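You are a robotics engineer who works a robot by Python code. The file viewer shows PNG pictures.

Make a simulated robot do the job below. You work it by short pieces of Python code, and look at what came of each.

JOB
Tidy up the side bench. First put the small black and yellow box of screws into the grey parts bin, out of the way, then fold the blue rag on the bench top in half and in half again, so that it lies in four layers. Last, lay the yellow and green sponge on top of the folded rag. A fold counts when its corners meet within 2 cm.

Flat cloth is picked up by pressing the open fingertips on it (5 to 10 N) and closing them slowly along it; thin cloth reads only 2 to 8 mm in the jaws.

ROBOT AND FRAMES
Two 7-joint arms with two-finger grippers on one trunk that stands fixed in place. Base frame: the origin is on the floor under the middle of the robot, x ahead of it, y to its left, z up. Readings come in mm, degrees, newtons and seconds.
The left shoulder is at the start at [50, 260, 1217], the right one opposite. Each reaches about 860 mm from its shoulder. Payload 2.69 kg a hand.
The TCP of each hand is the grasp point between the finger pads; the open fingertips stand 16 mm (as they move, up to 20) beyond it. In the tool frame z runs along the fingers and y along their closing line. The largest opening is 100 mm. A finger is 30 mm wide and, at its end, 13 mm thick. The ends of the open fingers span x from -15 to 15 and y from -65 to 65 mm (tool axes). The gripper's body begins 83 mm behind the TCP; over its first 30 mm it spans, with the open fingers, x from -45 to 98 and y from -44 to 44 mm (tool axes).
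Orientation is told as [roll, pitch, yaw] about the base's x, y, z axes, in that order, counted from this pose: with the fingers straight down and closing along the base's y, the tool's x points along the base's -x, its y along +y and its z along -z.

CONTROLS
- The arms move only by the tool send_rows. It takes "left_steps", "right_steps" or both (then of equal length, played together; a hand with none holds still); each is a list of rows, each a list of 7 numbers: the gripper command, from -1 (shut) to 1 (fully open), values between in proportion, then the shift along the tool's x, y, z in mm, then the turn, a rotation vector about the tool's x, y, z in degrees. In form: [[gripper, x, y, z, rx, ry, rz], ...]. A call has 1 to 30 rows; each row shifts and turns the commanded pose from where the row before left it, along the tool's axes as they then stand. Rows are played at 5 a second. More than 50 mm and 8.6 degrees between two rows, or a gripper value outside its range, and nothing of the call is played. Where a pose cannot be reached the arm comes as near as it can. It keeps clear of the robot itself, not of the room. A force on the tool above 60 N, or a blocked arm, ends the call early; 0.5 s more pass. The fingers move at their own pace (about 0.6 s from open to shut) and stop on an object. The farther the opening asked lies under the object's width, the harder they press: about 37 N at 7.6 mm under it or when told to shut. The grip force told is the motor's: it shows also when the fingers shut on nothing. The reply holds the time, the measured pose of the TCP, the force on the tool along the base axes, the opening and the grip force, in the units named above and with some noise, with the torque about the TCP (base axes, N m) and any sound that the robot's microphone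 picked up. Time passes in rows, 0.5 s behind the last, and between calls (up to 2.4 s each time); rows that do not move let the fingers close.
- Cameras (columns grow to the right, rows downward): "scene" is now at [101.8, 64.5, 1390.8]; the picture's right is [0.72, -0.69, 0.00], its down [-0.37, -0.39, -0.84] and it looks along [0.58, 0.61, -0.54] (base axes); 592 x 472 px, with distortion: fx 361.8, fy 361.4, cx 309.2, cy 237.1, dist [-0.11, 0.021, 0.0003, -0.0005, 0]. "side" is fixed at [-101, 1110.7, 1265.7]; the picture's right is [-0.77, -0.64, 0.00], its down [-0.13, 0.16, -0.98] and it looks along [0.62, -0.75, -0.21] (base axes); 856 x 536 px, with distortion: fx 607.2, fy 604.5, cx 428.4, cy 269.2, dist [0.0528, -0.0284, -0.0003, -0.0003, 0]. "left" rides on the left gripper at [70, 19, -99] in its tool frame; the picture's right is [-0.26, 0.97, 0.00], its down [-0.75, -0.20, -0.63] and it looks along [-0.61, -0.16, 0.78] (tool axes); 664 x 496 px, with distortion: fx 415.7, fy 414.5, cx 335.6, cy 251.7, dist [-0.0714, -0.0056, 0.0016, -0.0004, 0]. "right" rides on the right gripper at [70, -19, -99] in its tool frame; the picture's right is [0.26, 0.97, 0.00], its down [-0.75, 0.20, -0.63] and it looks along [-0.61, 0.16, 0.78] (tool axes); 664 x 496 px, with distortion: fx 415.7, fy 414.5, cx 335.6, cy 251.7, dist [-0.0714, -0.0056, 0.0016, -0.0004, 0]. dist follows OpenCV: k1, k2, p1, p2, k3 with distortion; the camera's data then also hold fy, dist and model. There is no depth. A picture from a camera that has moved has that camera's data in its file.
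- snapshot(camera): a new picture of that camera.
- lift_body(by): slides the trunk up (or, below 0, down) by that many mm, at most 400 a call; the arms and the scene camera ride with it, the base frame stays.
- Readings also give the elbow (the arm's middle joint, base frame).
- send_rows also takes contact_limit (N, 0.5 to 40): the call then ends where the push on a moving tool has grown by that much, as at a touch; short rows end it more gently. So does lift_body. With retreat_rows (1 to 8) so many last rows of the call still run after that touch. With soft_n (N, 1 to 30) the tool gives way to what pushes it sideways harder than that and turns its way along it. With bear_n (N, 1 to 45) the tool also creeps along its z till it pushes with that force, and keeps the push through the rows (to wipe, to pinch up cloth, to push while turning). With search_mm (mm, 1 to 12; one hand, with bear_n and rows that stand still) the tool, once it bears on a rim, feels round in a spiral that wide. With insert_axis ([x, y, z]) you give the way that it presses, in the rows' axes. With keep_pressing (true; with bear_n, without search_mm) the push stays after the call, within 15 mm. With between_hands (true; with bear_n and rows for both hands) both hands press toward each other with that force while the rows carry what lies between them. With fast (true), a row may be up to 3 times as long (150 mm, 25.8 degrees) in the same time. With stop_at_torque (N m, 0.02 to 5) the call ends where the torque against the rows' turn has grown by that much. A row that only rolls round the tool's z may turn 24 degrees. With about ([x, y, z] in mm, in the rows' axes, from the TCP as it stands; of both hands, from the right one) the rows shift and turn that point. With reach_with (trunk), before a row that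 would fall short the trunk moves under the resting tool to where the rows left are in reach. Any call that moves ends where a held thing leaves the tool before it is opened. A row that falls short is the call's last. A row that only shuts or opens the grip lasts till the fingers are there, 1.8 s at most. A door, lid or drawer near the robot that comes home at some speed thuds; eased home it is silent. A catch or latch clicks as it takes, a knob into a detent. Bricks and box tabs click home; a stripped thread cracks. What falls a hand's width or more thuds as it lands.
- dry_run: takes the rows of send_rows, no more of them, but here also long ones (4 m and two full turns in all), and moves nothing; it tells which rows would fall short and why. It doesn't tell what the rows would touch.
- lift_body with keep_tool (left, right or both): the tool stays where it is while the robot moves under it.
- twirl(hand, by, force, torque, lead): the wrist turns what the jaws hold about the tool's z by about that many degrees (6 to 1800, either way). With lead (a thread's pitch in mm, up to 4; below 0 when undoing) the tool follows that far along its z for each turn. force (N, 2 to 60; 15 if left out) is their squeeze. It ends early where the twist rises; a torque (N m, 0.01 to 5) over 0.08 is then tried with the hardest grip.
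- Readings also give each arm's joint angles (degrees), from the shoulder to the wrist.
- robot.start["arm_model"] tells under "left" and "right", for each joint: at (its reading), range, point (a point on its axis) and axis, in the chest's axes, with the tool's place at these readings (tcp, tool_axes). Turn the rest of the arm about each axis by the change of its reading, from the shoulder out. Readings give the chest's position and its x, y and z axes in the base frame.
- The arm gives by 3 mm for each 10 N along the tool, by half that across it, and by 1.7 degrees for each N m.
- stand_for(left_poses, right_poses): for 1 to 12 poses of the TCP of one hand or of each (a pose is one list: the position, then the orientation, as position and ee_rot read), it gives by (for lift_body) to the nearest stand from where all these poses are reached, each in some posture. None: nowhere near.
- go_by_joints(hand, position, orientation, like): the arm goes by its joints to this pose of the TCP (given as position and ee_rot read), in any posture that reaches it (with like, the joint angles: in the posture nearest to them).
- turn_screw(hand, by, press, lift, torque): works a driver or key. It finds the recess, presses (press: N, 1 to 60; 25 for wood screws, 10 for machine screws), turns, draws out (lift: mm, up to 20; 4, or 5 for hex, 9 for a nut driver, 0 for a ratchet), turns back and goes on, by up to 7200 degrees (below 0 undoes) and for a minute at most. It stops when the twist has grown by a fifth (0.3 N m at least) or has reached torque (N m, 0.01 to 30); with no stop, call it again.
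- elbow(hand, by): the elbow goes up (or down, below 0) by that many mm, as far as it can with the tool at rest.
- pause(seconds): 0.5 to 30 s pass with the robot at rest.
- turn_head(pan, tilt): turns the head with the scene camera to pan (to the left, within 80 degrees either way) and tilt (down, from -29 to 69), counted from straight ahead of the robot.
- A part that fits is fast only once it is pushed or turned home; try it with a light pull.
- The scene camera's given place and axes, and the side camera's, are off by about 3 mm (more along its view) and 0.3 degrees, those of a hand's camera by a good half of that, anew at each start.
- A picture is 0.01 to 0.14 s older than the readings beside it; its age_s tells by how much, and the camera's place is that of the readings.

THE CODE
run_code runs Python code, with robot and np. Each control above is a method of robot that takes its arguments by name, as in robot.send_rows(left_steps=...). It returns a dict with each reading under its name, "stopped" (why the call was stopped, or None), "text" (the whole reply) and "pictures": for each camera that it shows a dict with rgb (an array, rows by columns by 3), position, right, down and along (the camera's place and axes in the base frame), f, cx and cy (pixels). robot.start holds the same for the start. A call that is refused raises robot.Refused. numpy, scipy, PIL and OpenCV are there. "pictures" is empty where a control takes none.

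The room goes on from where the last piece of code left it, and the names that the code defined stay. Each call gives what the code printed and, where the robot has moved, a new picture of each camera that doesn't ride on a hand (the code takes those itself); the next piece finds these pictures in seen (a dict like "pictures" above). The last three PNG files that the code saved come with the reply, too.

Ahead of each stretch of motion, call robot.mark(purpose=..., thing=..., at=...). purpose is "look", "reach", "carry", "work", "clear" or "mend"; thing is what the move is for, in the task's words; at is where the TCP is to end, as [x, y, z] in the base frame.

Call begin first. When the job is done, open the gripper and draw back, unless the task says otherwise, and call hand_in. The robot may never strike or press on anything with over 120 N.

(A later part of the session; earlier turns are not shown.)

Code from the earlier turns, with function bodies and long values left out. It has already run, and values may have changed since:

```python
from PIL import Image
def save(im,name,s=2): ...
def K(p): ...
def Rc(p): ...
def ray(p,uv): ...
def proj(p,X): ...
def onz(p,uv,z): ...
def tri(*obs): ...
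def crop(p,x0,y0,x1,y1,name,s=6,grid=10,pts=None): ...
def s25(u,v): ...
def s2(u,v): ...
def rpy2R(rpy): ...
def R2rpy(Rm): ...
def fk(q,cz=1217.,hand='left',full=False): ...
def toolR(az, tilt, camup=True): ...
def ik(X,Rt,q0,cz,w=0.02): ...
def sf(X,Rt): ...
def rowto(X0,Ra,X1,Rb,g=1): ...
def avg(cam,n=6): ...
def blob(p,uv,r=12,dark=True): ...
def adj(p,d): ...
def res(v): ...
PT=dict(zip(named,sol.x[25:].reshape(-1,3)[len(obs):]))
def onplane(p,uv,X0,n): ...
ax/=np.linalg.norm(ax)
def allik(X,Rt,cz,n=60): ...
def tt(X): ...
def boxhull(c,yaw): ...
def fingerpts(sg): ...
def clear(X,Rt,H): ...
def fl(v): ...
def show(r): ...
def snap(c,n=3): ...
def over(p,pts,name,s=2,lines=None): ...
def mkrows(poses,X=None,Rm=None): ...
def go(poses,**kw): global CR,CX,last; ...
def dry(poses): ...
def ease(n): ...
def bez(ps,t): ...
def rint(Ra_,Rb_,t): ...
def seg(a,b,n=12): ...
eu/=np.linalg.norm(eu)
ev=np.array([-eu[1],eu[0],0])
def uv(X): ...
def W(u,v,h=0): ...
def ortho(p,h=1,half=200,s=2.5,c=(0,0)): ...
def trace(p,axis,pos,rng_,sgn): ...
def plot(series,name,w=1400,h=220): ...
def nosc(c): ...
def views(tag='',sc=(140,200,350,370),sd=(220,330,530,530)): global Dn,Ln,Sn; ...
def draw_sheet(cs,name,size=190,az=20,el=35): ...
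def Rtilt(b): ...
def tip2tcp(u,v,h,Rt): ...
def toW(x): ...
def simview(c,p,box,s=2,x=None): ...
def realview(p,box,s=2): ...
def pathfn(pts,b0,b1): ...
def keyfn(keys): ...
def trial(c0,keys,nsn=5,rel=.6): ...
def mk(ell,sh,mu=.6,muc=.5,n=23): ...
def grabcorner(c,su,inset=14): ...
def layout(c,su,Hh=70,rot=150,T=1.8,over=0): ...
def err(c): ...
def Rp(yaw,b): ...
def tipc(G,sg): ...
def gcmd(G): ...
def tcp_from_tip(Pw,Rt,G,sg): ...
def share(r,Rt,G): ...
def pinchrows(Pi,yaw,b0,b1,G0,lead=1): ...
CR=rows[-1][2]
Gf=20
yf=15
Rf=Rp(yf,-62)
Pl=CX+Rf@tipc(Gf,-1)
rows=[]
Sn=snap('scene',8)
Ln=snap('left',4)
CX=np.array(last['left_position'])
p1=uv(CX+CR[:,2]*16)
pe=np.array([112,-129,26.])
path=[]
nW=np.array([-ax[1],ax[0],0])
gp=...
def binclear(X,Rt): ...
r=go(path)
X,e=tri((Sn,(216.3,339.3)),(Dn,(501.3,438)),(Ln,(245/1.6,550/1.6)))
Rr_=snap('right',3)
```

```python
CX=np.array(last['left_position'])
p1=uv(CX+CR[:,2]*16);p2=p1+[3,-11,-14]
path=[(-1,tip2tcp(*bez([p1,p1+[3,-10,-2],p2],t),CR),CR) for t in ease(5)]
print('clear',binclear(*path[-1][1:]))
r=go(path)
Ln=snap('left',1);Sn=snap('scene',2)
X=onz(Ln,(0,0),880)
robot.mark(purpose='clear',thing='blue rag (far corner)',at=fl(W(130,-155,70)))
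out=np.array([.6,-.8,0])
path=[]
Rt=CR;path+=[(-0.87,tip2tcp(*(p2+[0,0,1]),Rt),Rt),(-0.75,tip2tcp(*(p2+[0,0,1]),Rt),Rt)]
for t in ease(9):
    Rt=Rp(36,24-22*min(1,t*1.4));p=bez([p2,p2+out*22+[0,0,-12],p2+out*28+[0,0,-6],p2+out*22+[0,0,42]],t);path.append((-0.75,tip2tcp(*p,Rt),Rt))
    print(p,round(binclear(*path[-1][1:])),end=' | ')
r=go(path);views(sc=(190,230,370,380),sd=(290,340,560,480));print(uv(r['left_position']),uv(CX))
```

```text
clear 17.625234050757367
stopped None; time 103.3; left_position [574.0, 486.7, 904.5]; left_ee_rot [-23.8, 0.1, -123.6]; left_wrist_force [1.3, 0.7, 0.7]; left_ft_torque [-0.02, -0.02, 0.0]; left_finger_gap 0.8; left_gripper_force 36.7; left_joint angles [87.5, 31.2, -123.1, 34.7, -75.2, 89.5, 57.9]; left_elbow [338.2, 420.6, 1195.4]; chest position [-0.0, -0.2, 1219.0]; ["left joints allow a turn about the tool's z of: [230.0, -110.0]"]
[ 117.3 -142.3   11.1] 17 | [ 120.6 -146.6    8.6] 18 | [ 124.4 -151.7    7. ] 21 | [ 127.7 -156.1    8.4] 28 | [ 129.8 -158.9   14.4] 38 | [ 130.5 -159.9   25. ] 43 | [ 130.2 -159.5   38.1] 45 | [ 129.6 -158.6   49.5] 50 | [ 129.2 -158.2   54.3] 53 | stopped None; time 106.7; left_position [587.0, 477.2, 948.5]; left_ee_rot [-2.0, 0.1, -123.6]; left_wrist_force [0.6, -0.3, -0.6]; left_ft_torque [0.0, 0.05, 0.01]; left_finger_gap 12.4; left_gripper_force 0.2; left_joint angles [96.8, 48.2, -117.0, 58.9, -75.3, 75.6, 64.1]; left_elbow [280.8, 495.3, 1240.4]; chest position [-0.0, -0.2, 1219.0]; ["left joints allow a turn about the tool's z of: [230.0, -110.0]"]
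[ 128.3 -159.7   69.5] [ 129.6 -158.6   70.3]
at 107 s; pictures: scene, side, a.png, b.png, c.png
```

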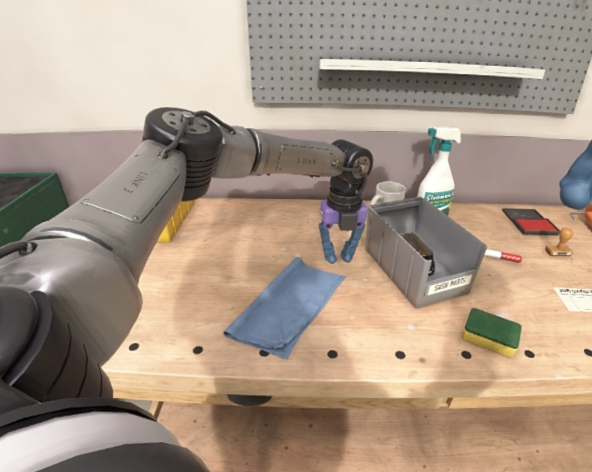

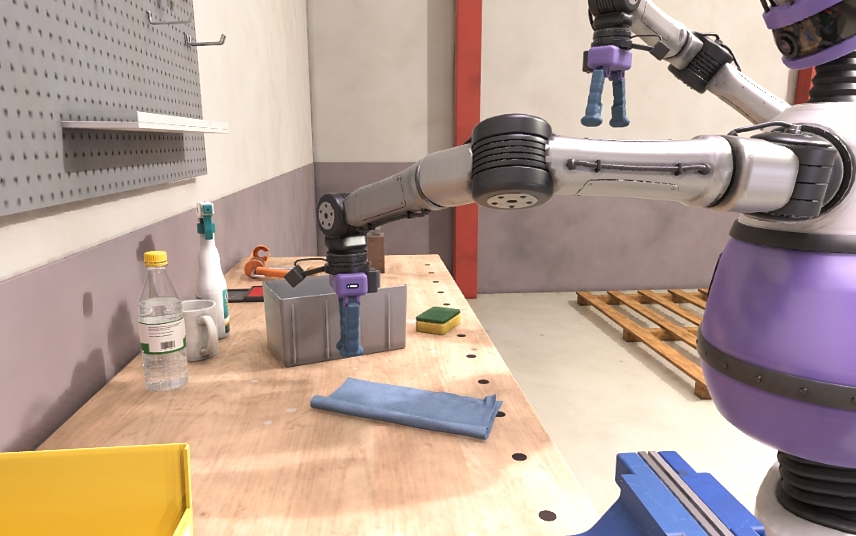

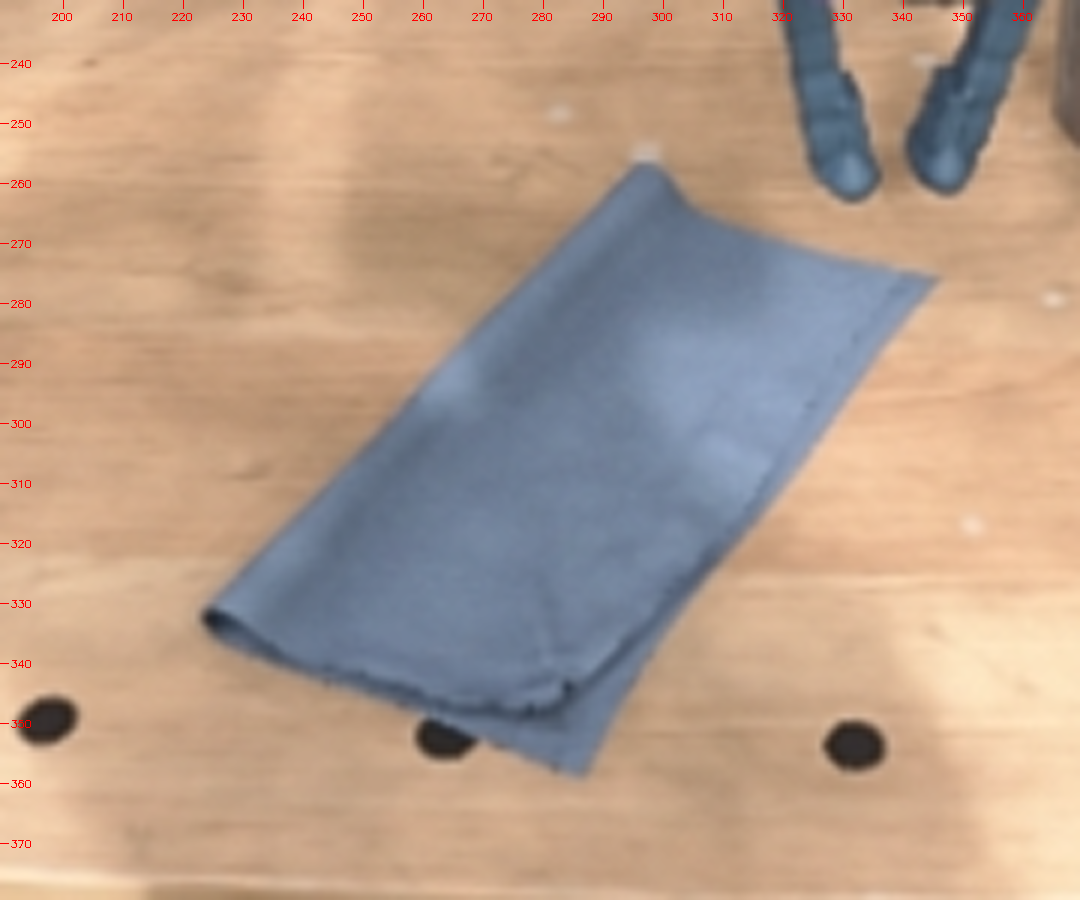

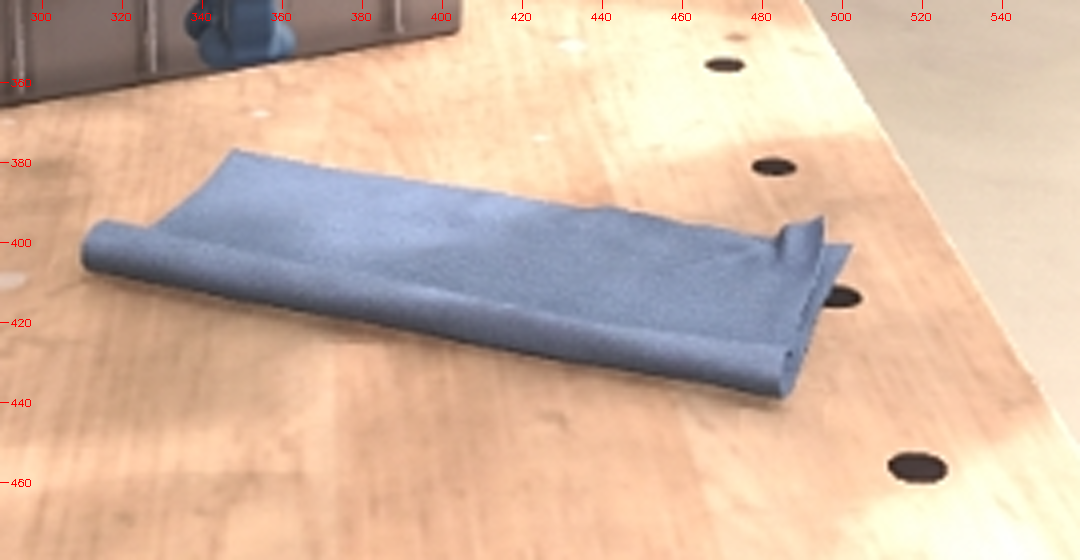

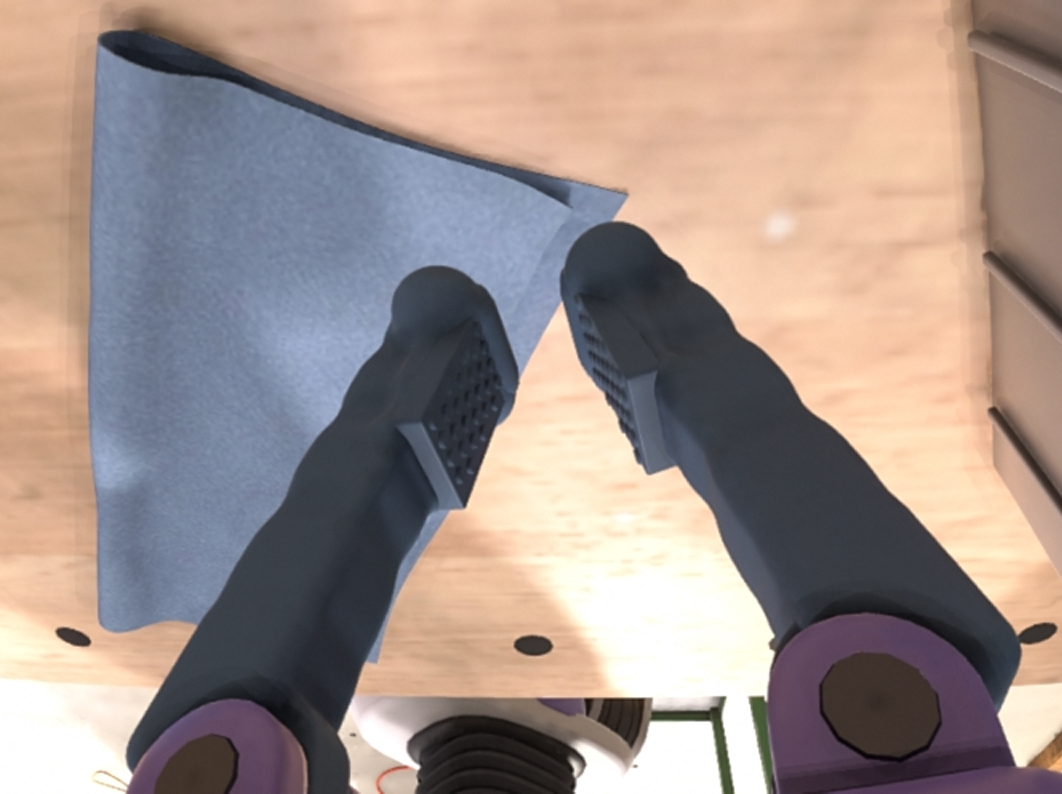

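```python
Sn,Dn,Ln,Rr_=snap('scene',8),snap('side',8),snap('left',4),snap('right',6)
S16,D16,L16,R16=Sn,Dn,Ln,Rr_
Image.fromarray(np.vstack([np.hstack([ortho(Sn,s=2.4,half=170,c=(10,-100)),ortho(Rr_,s=2.4,half=170,c=(10,-100))])[150:680],np.hstack([ortho(Dn,s=2.4,half=170,c=(10,-100)),ortho(Ln,s=2.4,half=170,c=(10,-100))])[150:680]])).save('a.png')
crop(Dn,465,380,515,445,'b.png',14,grid=5);crop(Rr_,595,50,664,130,'c.png',12)
X,e=tri((Sn,(346.3,275.7)),(Ln,(628/1.6,193/1.6)));print('Rr',uv(X),e)
X,e=tri((Sn,(339,274.5)),(Ln,(572/1.6,208/1.6)),(Dn,(348,376.5)));print('F',uv(X),e)
X,e=tri((Sn,(286.5,359)),(Dn,(502.3,400.3)),(Ln,(378/1.6,663/1.6)));print('N',uv(X),e)
```

```text
Rr [ 140.9 -176.4    0.4] [0.1, 0.1]
F [ 132.9 -162.9    6.3] [1.6, 0.9, 1.2]
N [-121.6 -166.5    1.6] [0.6, 0.3, 0.6]
at 107 s; pictures: a.png, b.png, c.png
```

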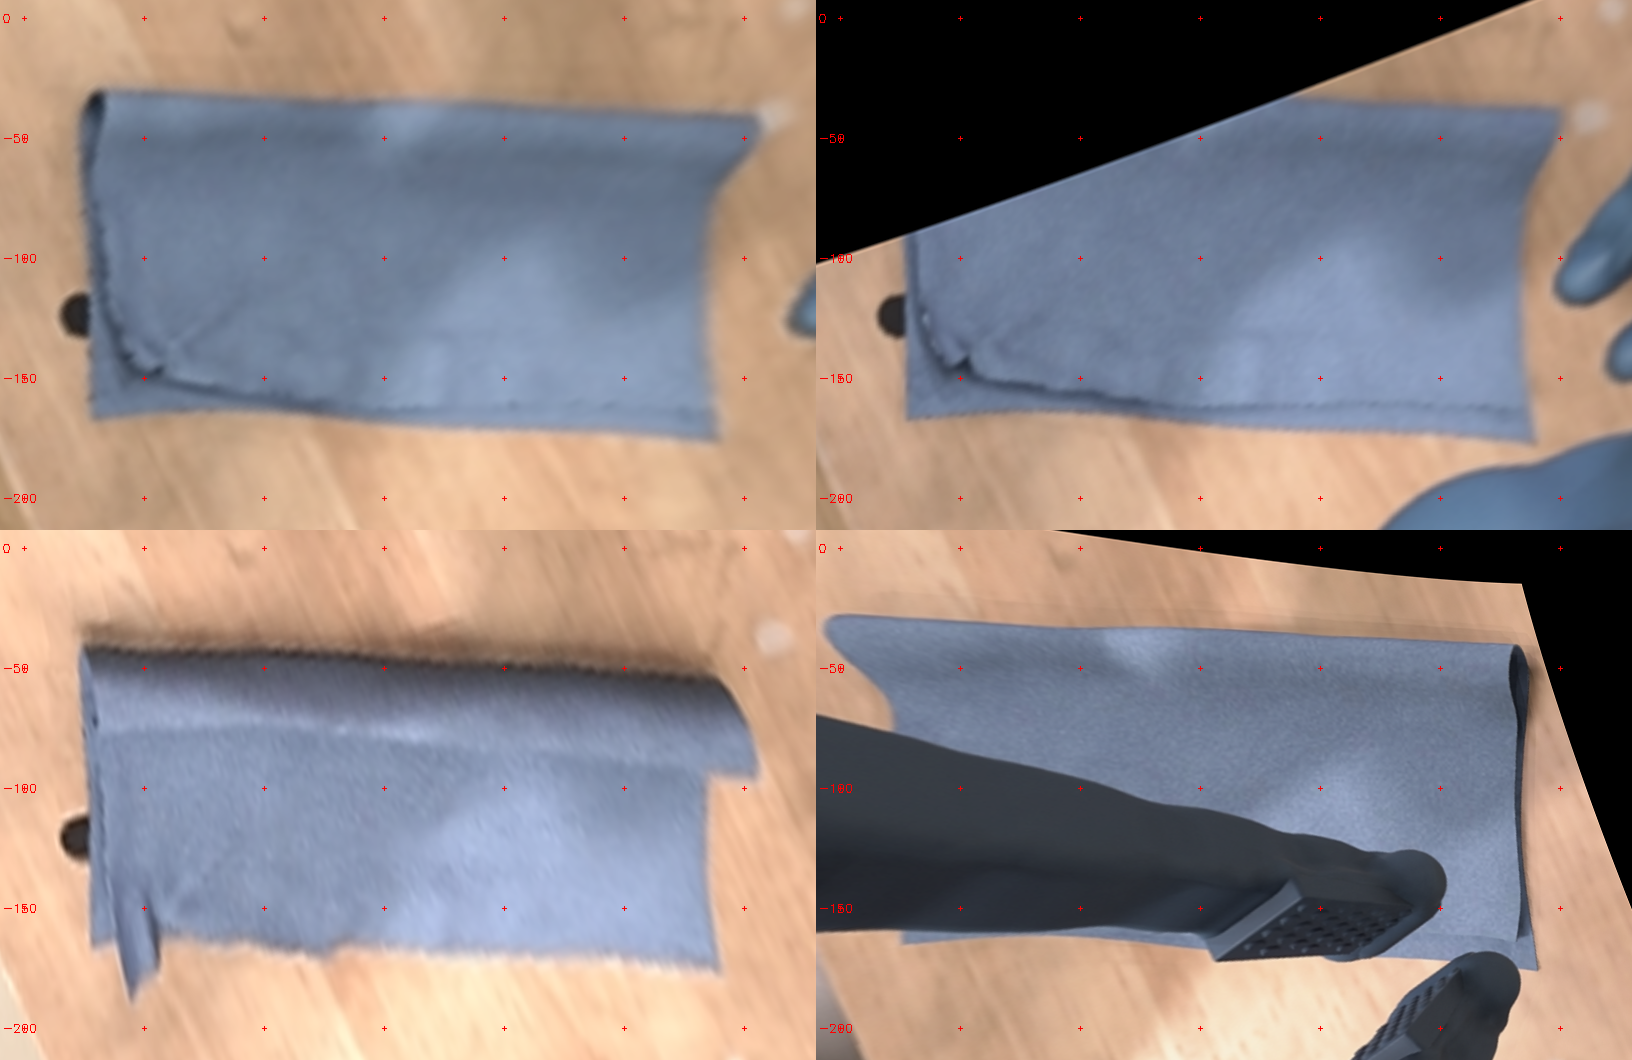

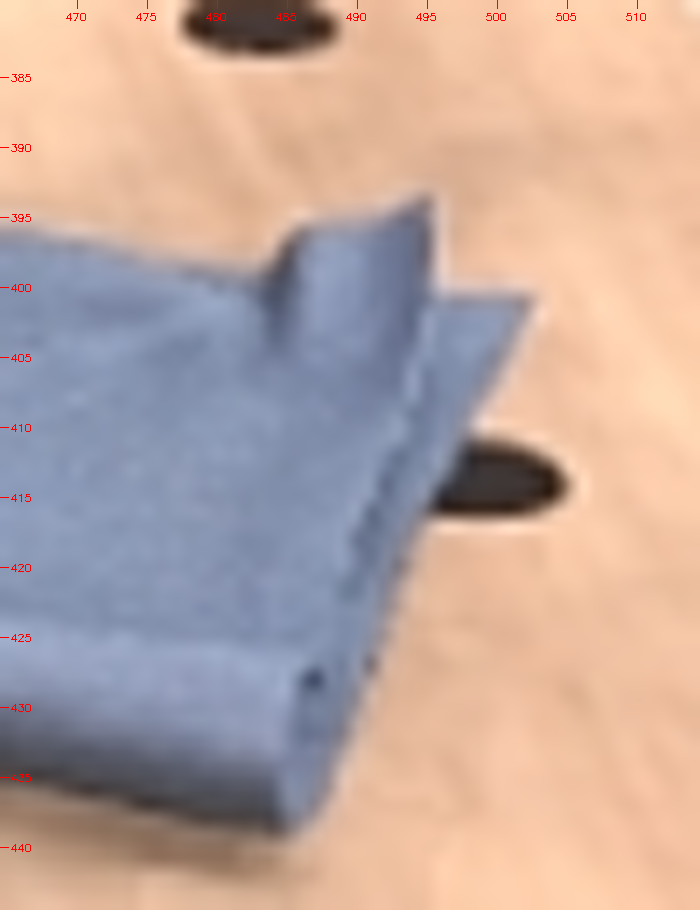

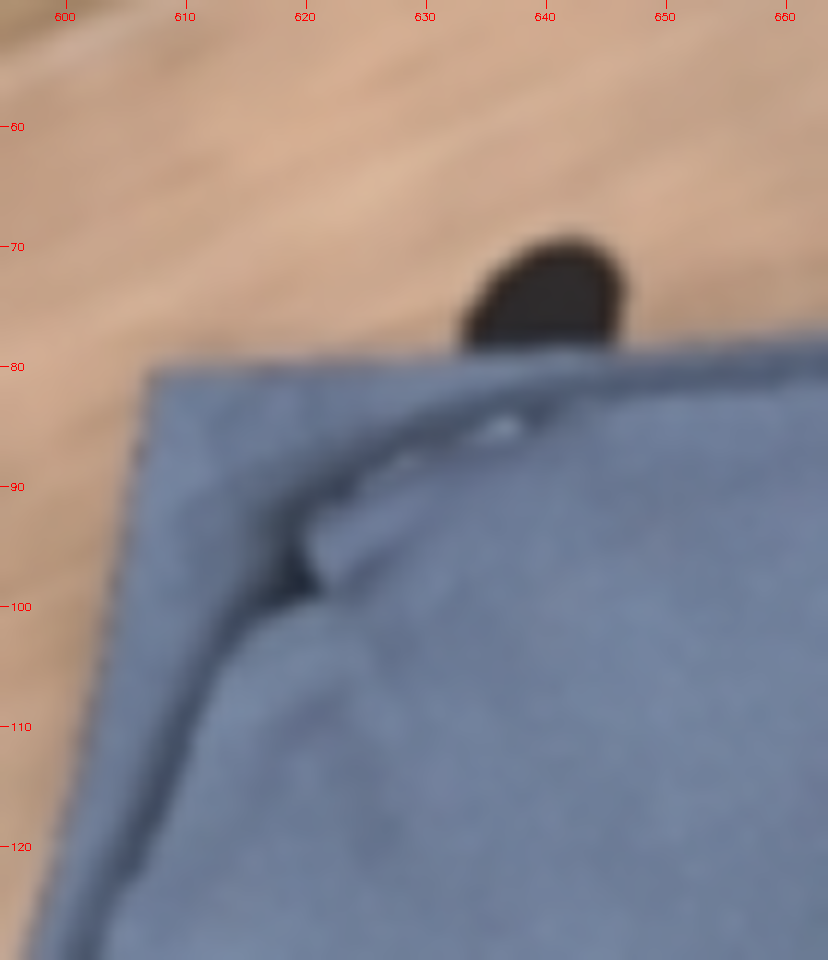

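```python
X,e=tri((Dn,(495.3,393)),(Rr_,(620.3,92.5)),(Sn,(281.3,346.5)));print('Lf tip',uv(X),e)
X2,e=tri((Dn,(486,395.7)),(Rr_,(622,99)),(Sn,(284,343)));print('hump',uv(X2),e)
tipL=uv(X)
CX=np.array(last['left_position'])
Gn=24;Rn=Rp(-45,12)
inw=np.array([.707,.707,0])
pc=tipL+inw*7;pc[2]=13.5+2     # middle between the tip centres
Xn=W(*pc)-Rn@np.array([0,0,tipc(Gn,1)[2]])
Xa=Xn+[0,0,26]
robot.mark(purpose='mend',thing='blue rag (near corner that stands up)',at=fl(Xn))
path=[(gcmd(12.4+(Gn-12.4)*(t>0.3)),bez([CX,(CX+Xa)/2+[0,0,35],Xa+[0,0,25],Xa],t),rint(CR,Rn,t)) for t in ease(17)]
dry(path+[(-1,tip2tcp(-118,-158,40,Rp(-45,62)),Rp(-45,62)),(-1,tip2tcp(-118,-158,19,Rp(-45,62)),Rp(-45,62))])
r=go(path);views(sc=(230,270,370,380),sd=(420,340,560,450));print(uv(r['left_position']),uv(CX))
```

```text
Lf tip [-112.4 -154.    17. ] [0.7, 1.9, 1.7]
hump [-100.7 -149.6   13.1] [0.5, 1.3, 1.3]
every row is in reach
stopped None; time 110.4; left_position [362.6, 404.3, 930.6]; left_ee_rot [-12.0, 0.1, 155.2]; left_wrist_force [0.8, 0.1, 0.1]; left_ft_torque [0.0, 0.02, 0.01]; left_finger_gap 23.4; left_gripper_force 0.0; left_joint angles [105.3, 79.0, -124.7, 127.1, -111.1, 77.8, 26.9]; left_elbow [128.7, 581.2, 1229.5]; chest position [0.3, 0.4, 1219.8]; ["left joints allow a turn about the tool's z of: [200.0, -140.0]"]
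[-107.5 -149.4   51.6] [-109.1 -150.7   52.4]
at 110 s; pictures: scene, side, a.png, b.png, c.png
```

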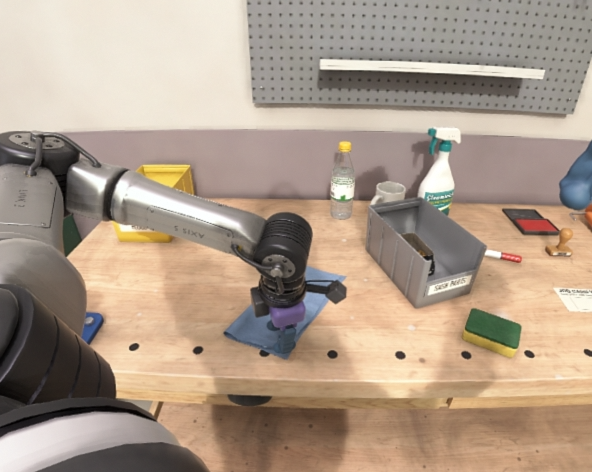

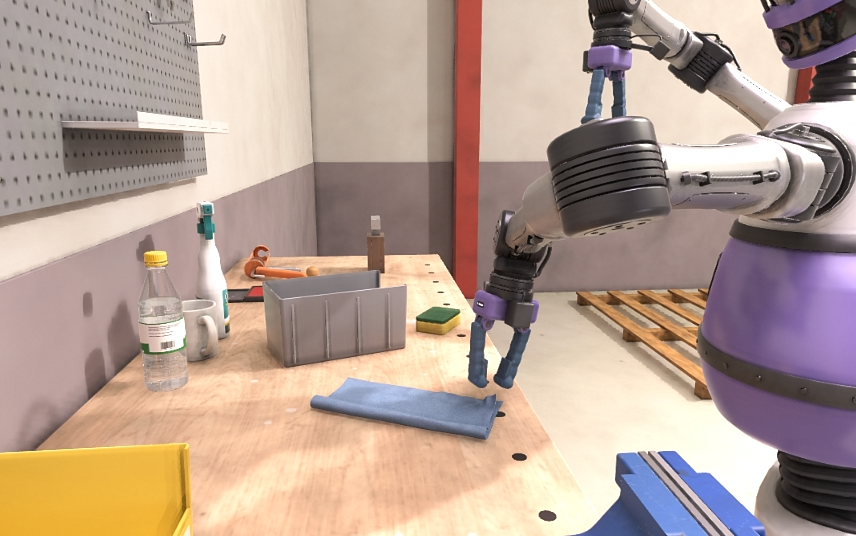

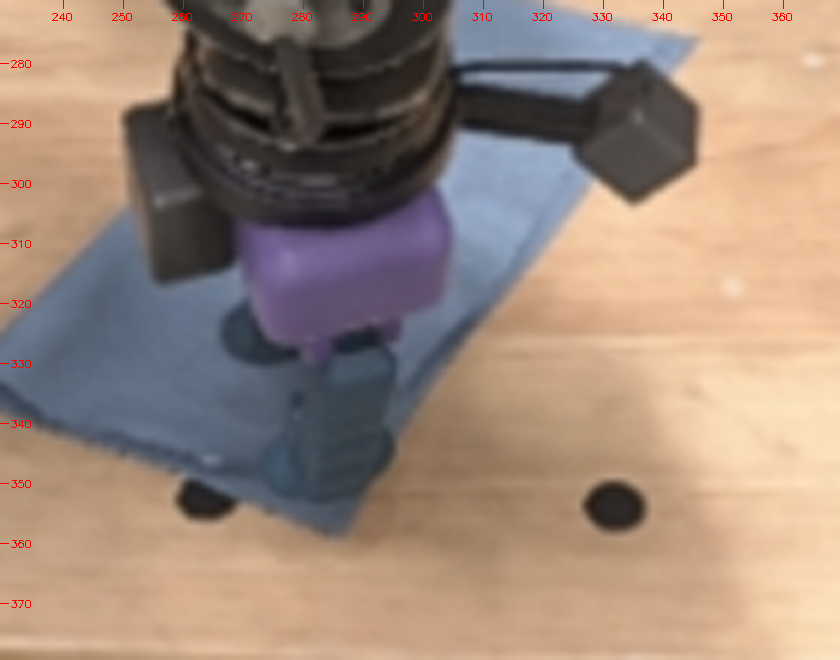

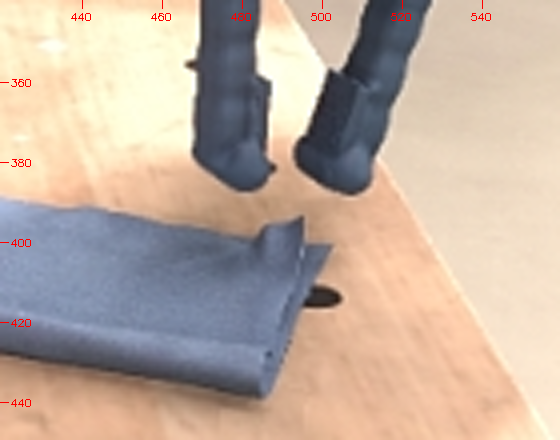

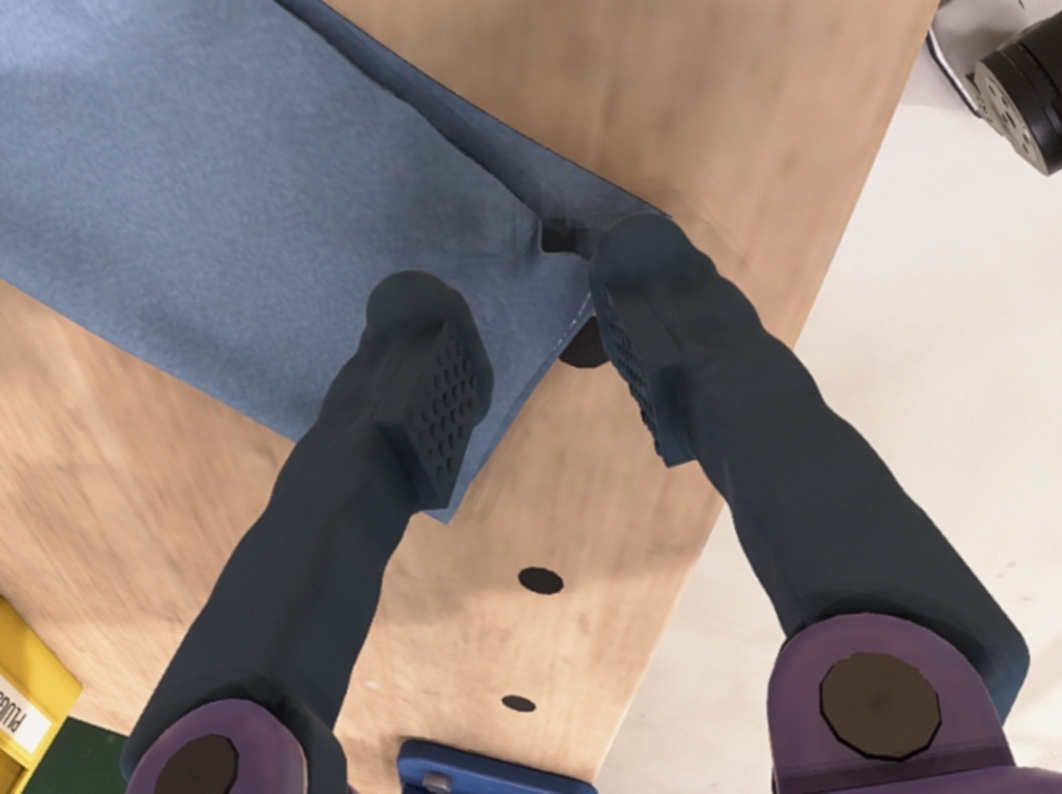

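```python
CX=np.array(last['left_position'])
Rn=Rp(-45,3)
pc=tipL+inw*4.5;pc[2]=11.8+20*np.sin(np.radians(3))
Xn=W(*pc)-Rn@np.array([0,0,tipc(Gn,1)[2]])
path=[(gcmd(Gn),CX+(Xn-CX)*t,rint(CR,Rn,t)) for t in ease(6)]
r=go(path);views(sc=(230,270,370,380),sd=(450,360,540,440));crop(Dn,450,360,540,440,'b.png',10)
Xm_=np.array(last['left_position']);Rm_=rpy2R(last['left_ee_rot']);print([uv(Xm_+Rm_@tipc(23.5,s)) for s in(1,-1)],uv(Xm_),uv(CX))
```

```text
stopped None; time 111.9; left_position [360.6, 400.3, 906.5]; left_ee_rot [-2.9, -0.1, 155.2]; left_wrist_force [-0.4, 0.6, -0.6]; left_ft_torque [0.01, -0.01, 0.0]; left_finger_gap 23.4; left_gripper_force 0.0; left_joint angles [102.1, 79.9, -124.7, 122.1, -103.7, 70.8, 19.8]; left_elbow [123.6, 583.6, 1225.3]; chest position [0.4, 0.4, 1219.8]; ["left joints allow a turn about the tool's z of: [190.0, -150.0]"]
[array([-124.4, -165.9,   15.4]), array([ -96.3, -138.2,   17.4])] [-110.7 -152.4   27.5] [-109.7 -151.3   24. ]
at 112 s; pictures: scene, side, a.png, c.png, b.png
```

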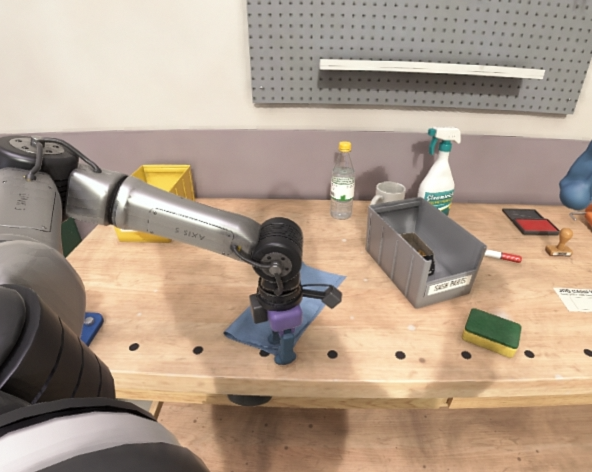

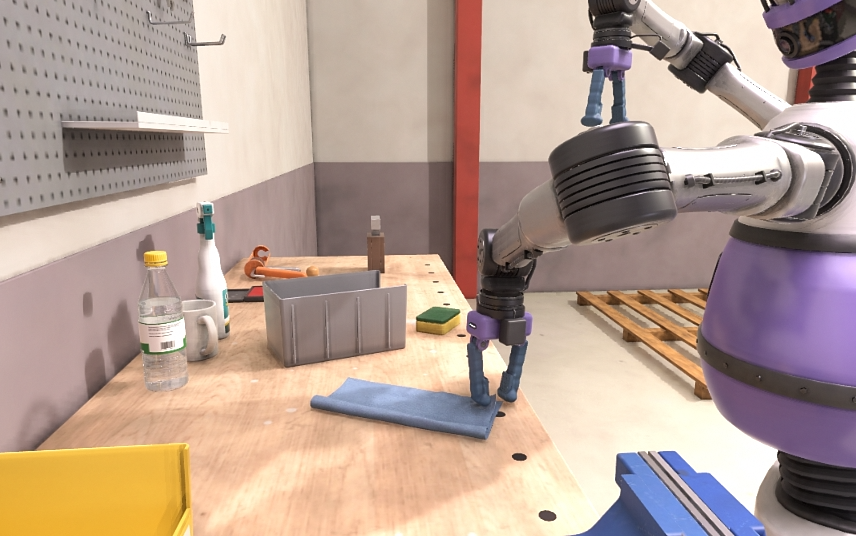

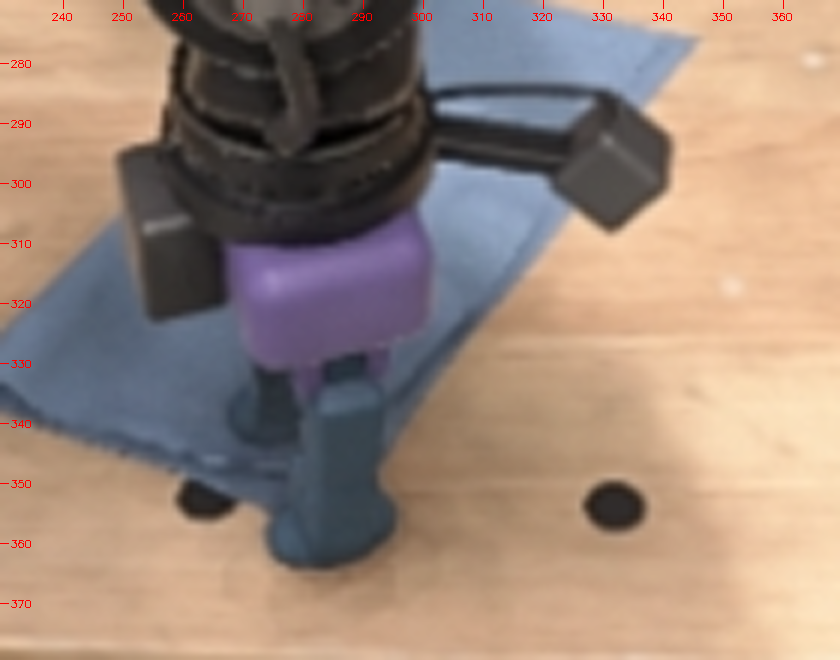

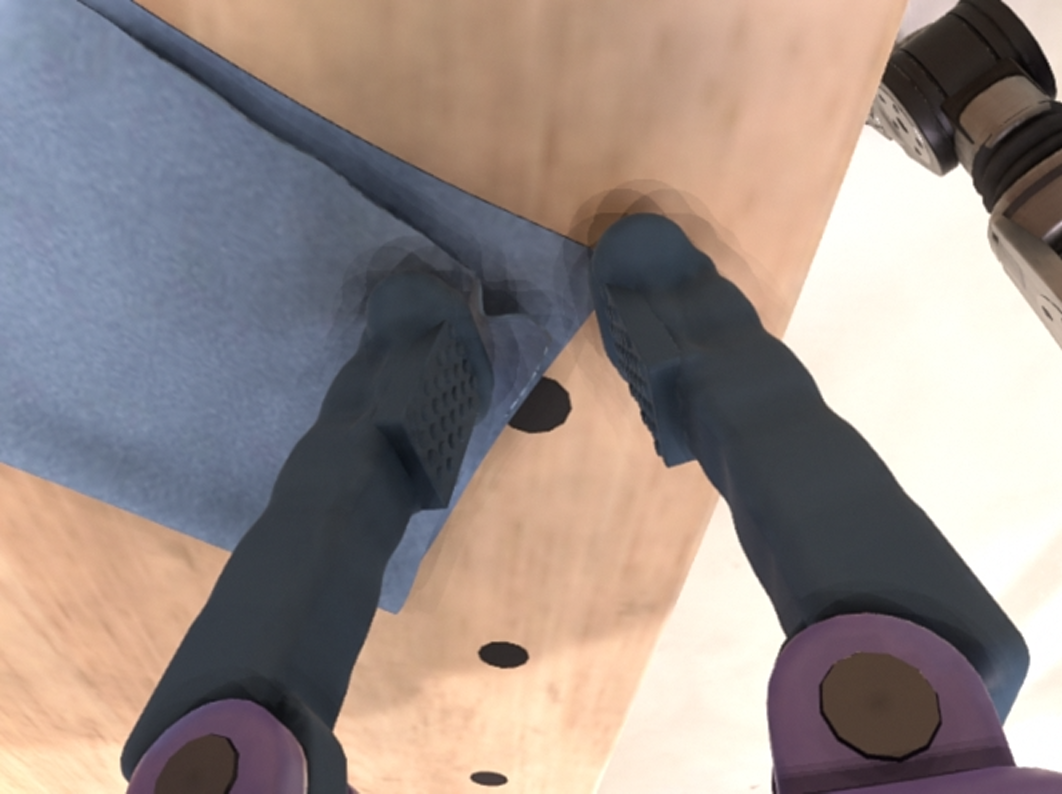

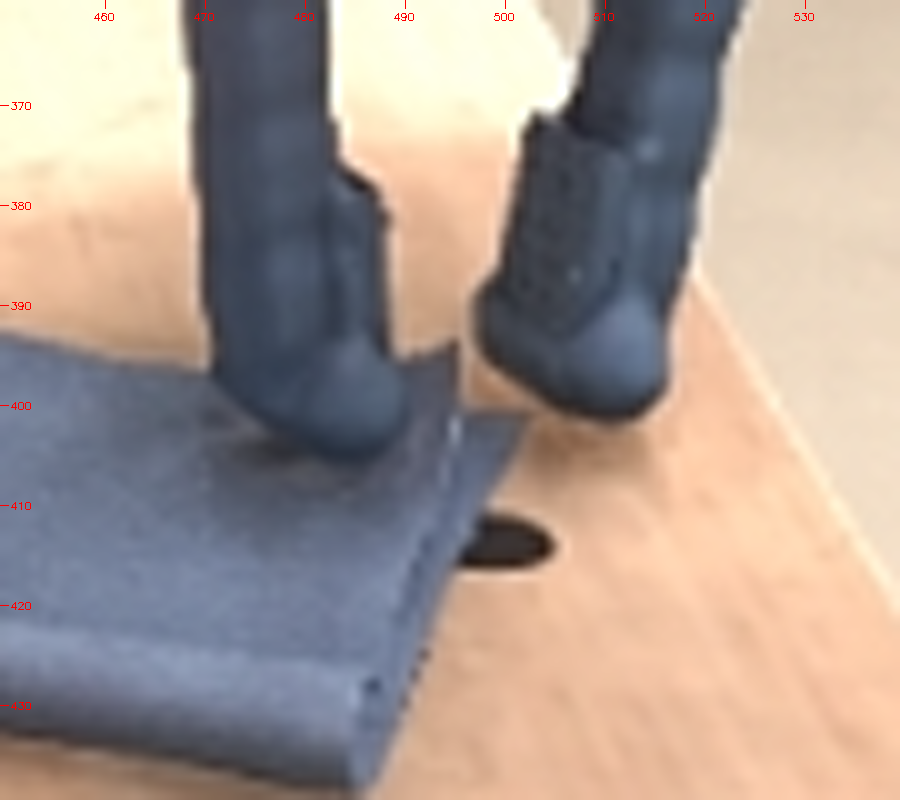

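```python
Cr=np.array([[-0.2574,0.9663,0],[-0.7507,-0.1999,-0.6296],[-0.6084,-0.1621,0.7769]])
def tcpnow(n=4):
    out=[]
    for _ in range(n):
        p=robot.snapshot(camera='left')['pictures']['left'];Rt=Rc(p).T@Cr;out.append(p['position']-Rt@np.array([70,19,-99.]))
    return np.array(out)
print(uv(tcpnow()))
Xm_=np.array(last['left_position']);Rm_=rpy2R(last['left_ee_rot'])
crop(Dn,460,370,530,420,'b.png',14,pts=proj(Dn,np.array([Xm_+Rm_@(tipc(23.5,s)+[a,0,0]) for s in(1,-1) for a in(-7.5,7.5)])))
```

```text
[[-111.6 -151.1   27.1]
 [-111.6 -151.1   27.1]
 [-111.6 -151.1   27.1]
 [-111.6 -151.1   27.1]]
at 112 s; pictures: b.png
```

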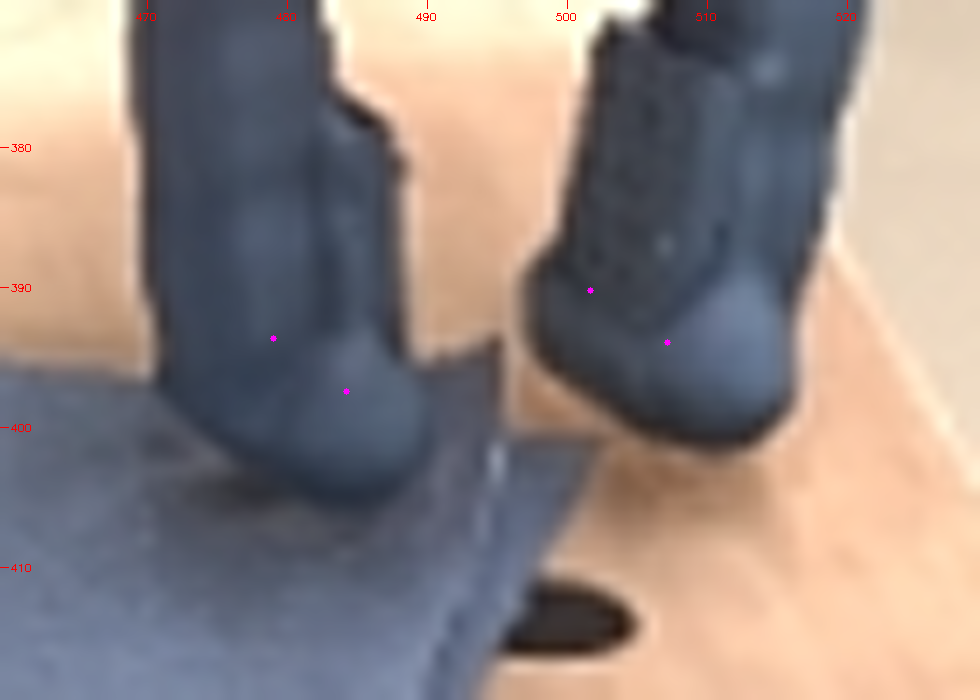

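```python
CX=np.array(last['left_position'])
X1=CX+[0,0,-3.2]+(eu+ev)*0.7
r=go([(gcmd(Gn),X1,Rn),(gcmd(Gn),X1,Rn)])
Xm_=np.array(last['left_position']);Rm_=rpy2R(last['left_ee_rot']);hs=[uv(Xm_+Rm_@tipc(23.5,s)) for s in(1,-1)];print(hs)
dz=np.clip(11.9-hs[0][2],-2,2)
rows=[]
for G in (19,14,9,4,0,0):
    rows.append((gcmd(G),X1+[0,0,dz-(tipc(Gn,1)[2]-tipc(max(G,1),1)[2])-(Gn-G)/2*np.sin(np.radians(3))],Rn))
r=go(rows);views(sc=(230,270,370,380),sd=(450,360,540,440));crop(Dn,450,360,540,440,'b.png',10);crop(Ln,260,130,420,290,'a.png',6)
Xm_=np.array(last['left_position']);Rm_=rpy2R(last['left_ee_rot']);print([uv(Xm_+Rm_@tipc(1,s)) for s in(1,-1)],uv(Xm_),uv(CX))
```

```text
stopped None; time 112.5; left_position [362.0, 402.2, 901.8]; left_ee_rot [-3.1, -0.1, 155.3]; left_wrist_force [0.3, -0.2, -0.8]; left_ft_torque [0.0, 0.0, 0.01]; left_finger_gap 23.4; left_gripper_force 0.1; left_joint angles [101.7, 79.6, -124.9, 121.4, -103.8, 70.2, 19.5]; left_elbow [128.2, 580.6, 1223.6]; chest position [0.5, 0.4, 1219.8]; ["left joints allow a turn about the tool's z of: [190.0, -150.0]"]
[array([-122.3, -164.6,   10.6]), array([ -94.3, -136.8,   12.8])]
stopped None; time 133.2; left_position [359.7, 402.2, 898.7]; left_ee_rot [-3.1, -0.1, 155.3]; left_wrist_force [-0.2, 0.3, 0.0]; left_ft_torque [-0.03, -0.02, -0.01]; left_finger_gap 1.7; left_gripper_force 11.7; left_joint angles [101.3, 79.6, -125.0, 121.4, -104.2, 69.8, 19.7]; left_elbow [124.8, 582.2, 1226.1]; chest position [0.4, 0.4, 1219.8]; ["left joints allow a turn about the tool's z of: [190.0, -150.0]"]
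[array([-116.6, -156. ,   10.5]), array([-104.6, -144. ,   11.4])] [-110.9 -150.3   19.7] [-110.  -151.7   22.5]
at 133 s; pictures: scene, side, c.png, b.png, a.png
```

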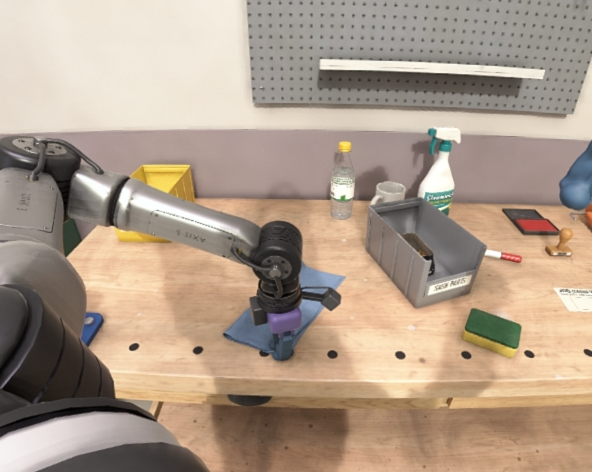

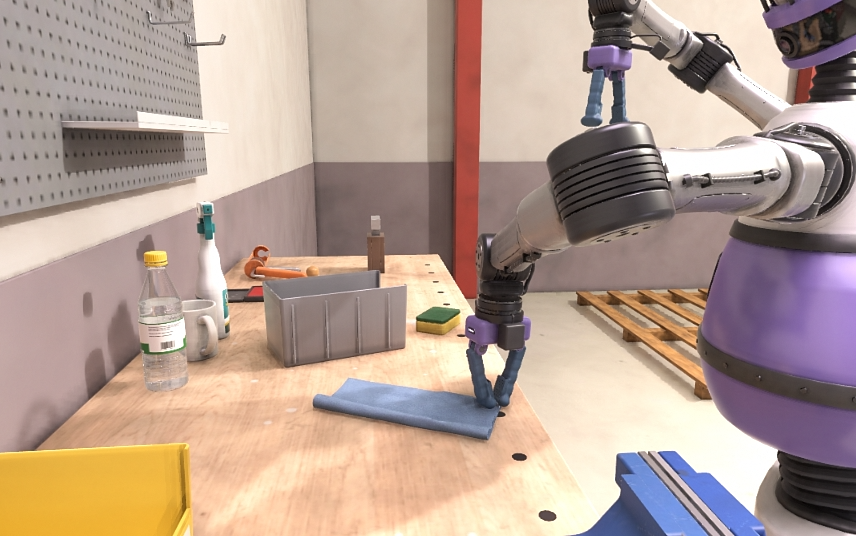

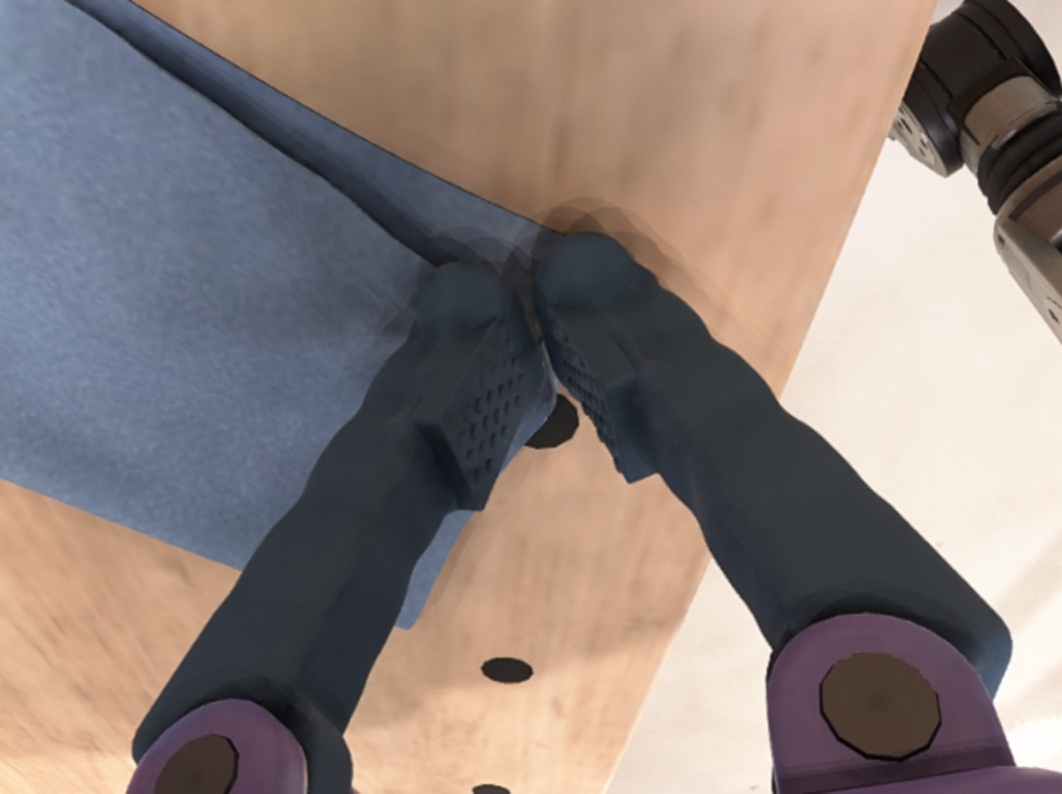

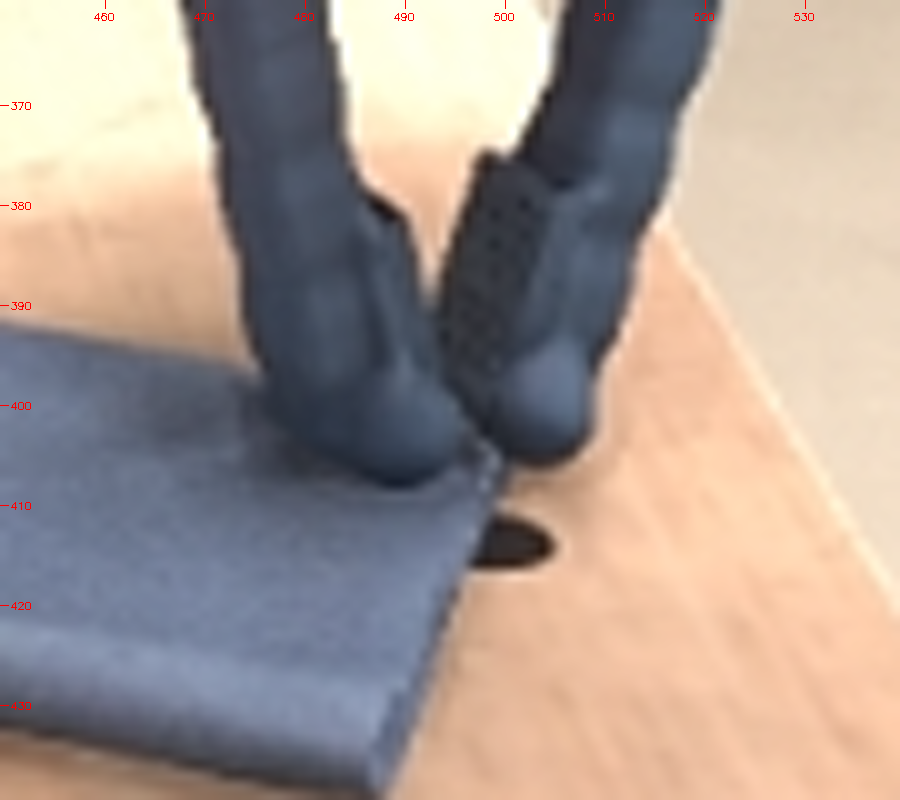

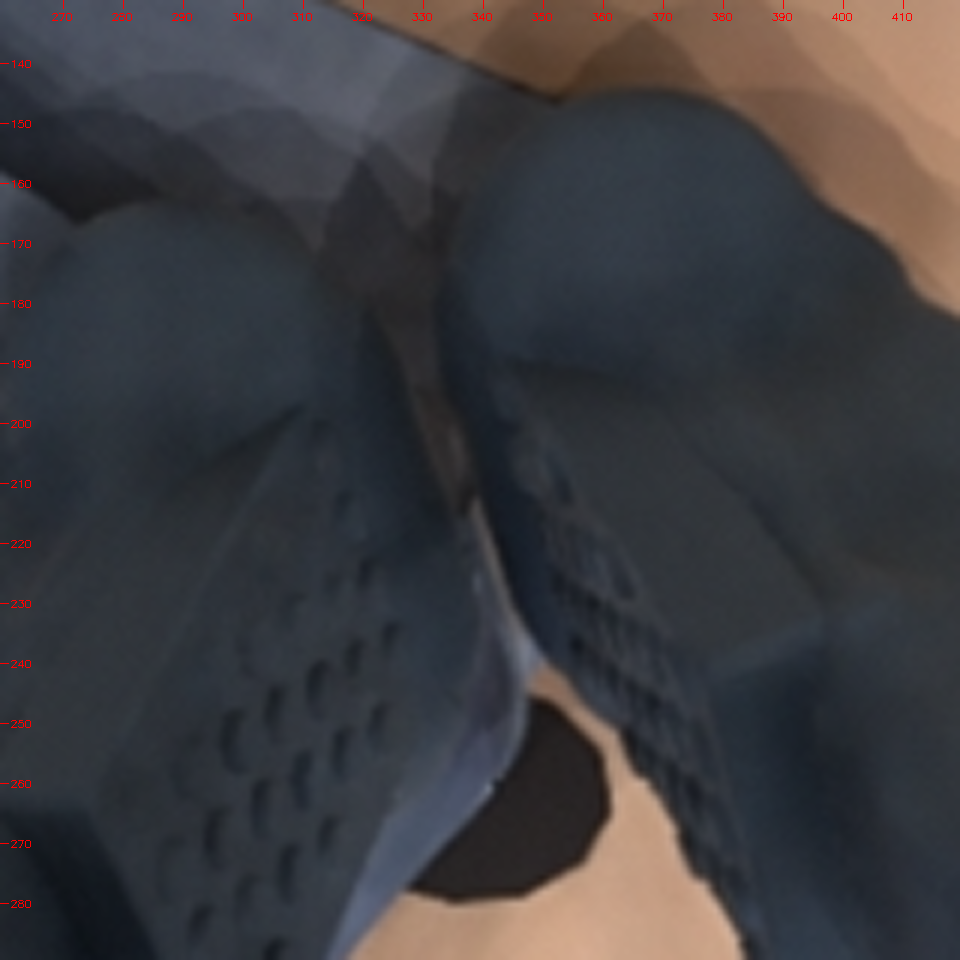

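```python
CX=np.array(last['left_position'])
p1=uv(CX+CR[:,2]*16);print(p1)
pm=np.array([-109,-154,38.])
path=[]
for t in ease(12):
    Rt=Rp(-45,3+57*t);p=bez([p1,p1+[0,0,25],pm],t);path.append((-1,tip2tcp(*p,Rt),Rt))
r=go(path);views(sc=(200,240,370,380),sd=(300,340,560,450));print(uv(r['left_position']),uv(CX))
```

```text
[-110.3 -149.7    3.7]
stopped None; time 138.8; left_position [358.9, 387.5, 926.6]; left_ee_rot [-60.2, -0.2, 155.6]; left_wrist_force [0.8, 0.0, -0.5]; left_ft_torque [-0.01, 0.01, -0.02]; left_finger_gap 1.7; left_gripper_force 11.3; left_joint angles [90.5, 47.1, -134.5, 131.3, -142.3, 115.3, 70.3]; left_elbow [285.1, 489.5, 1204.4]; chest position [0.4, 1.2, 1217.1]; ["left joints allow a turn about the tool's z of: [250.0, -100.0]"]
[-116.8 -163.8   47.6] [-118.8 -163.8   46. ]
at 139 s; pictures: scene, side, a.png, b.png, c.png
```

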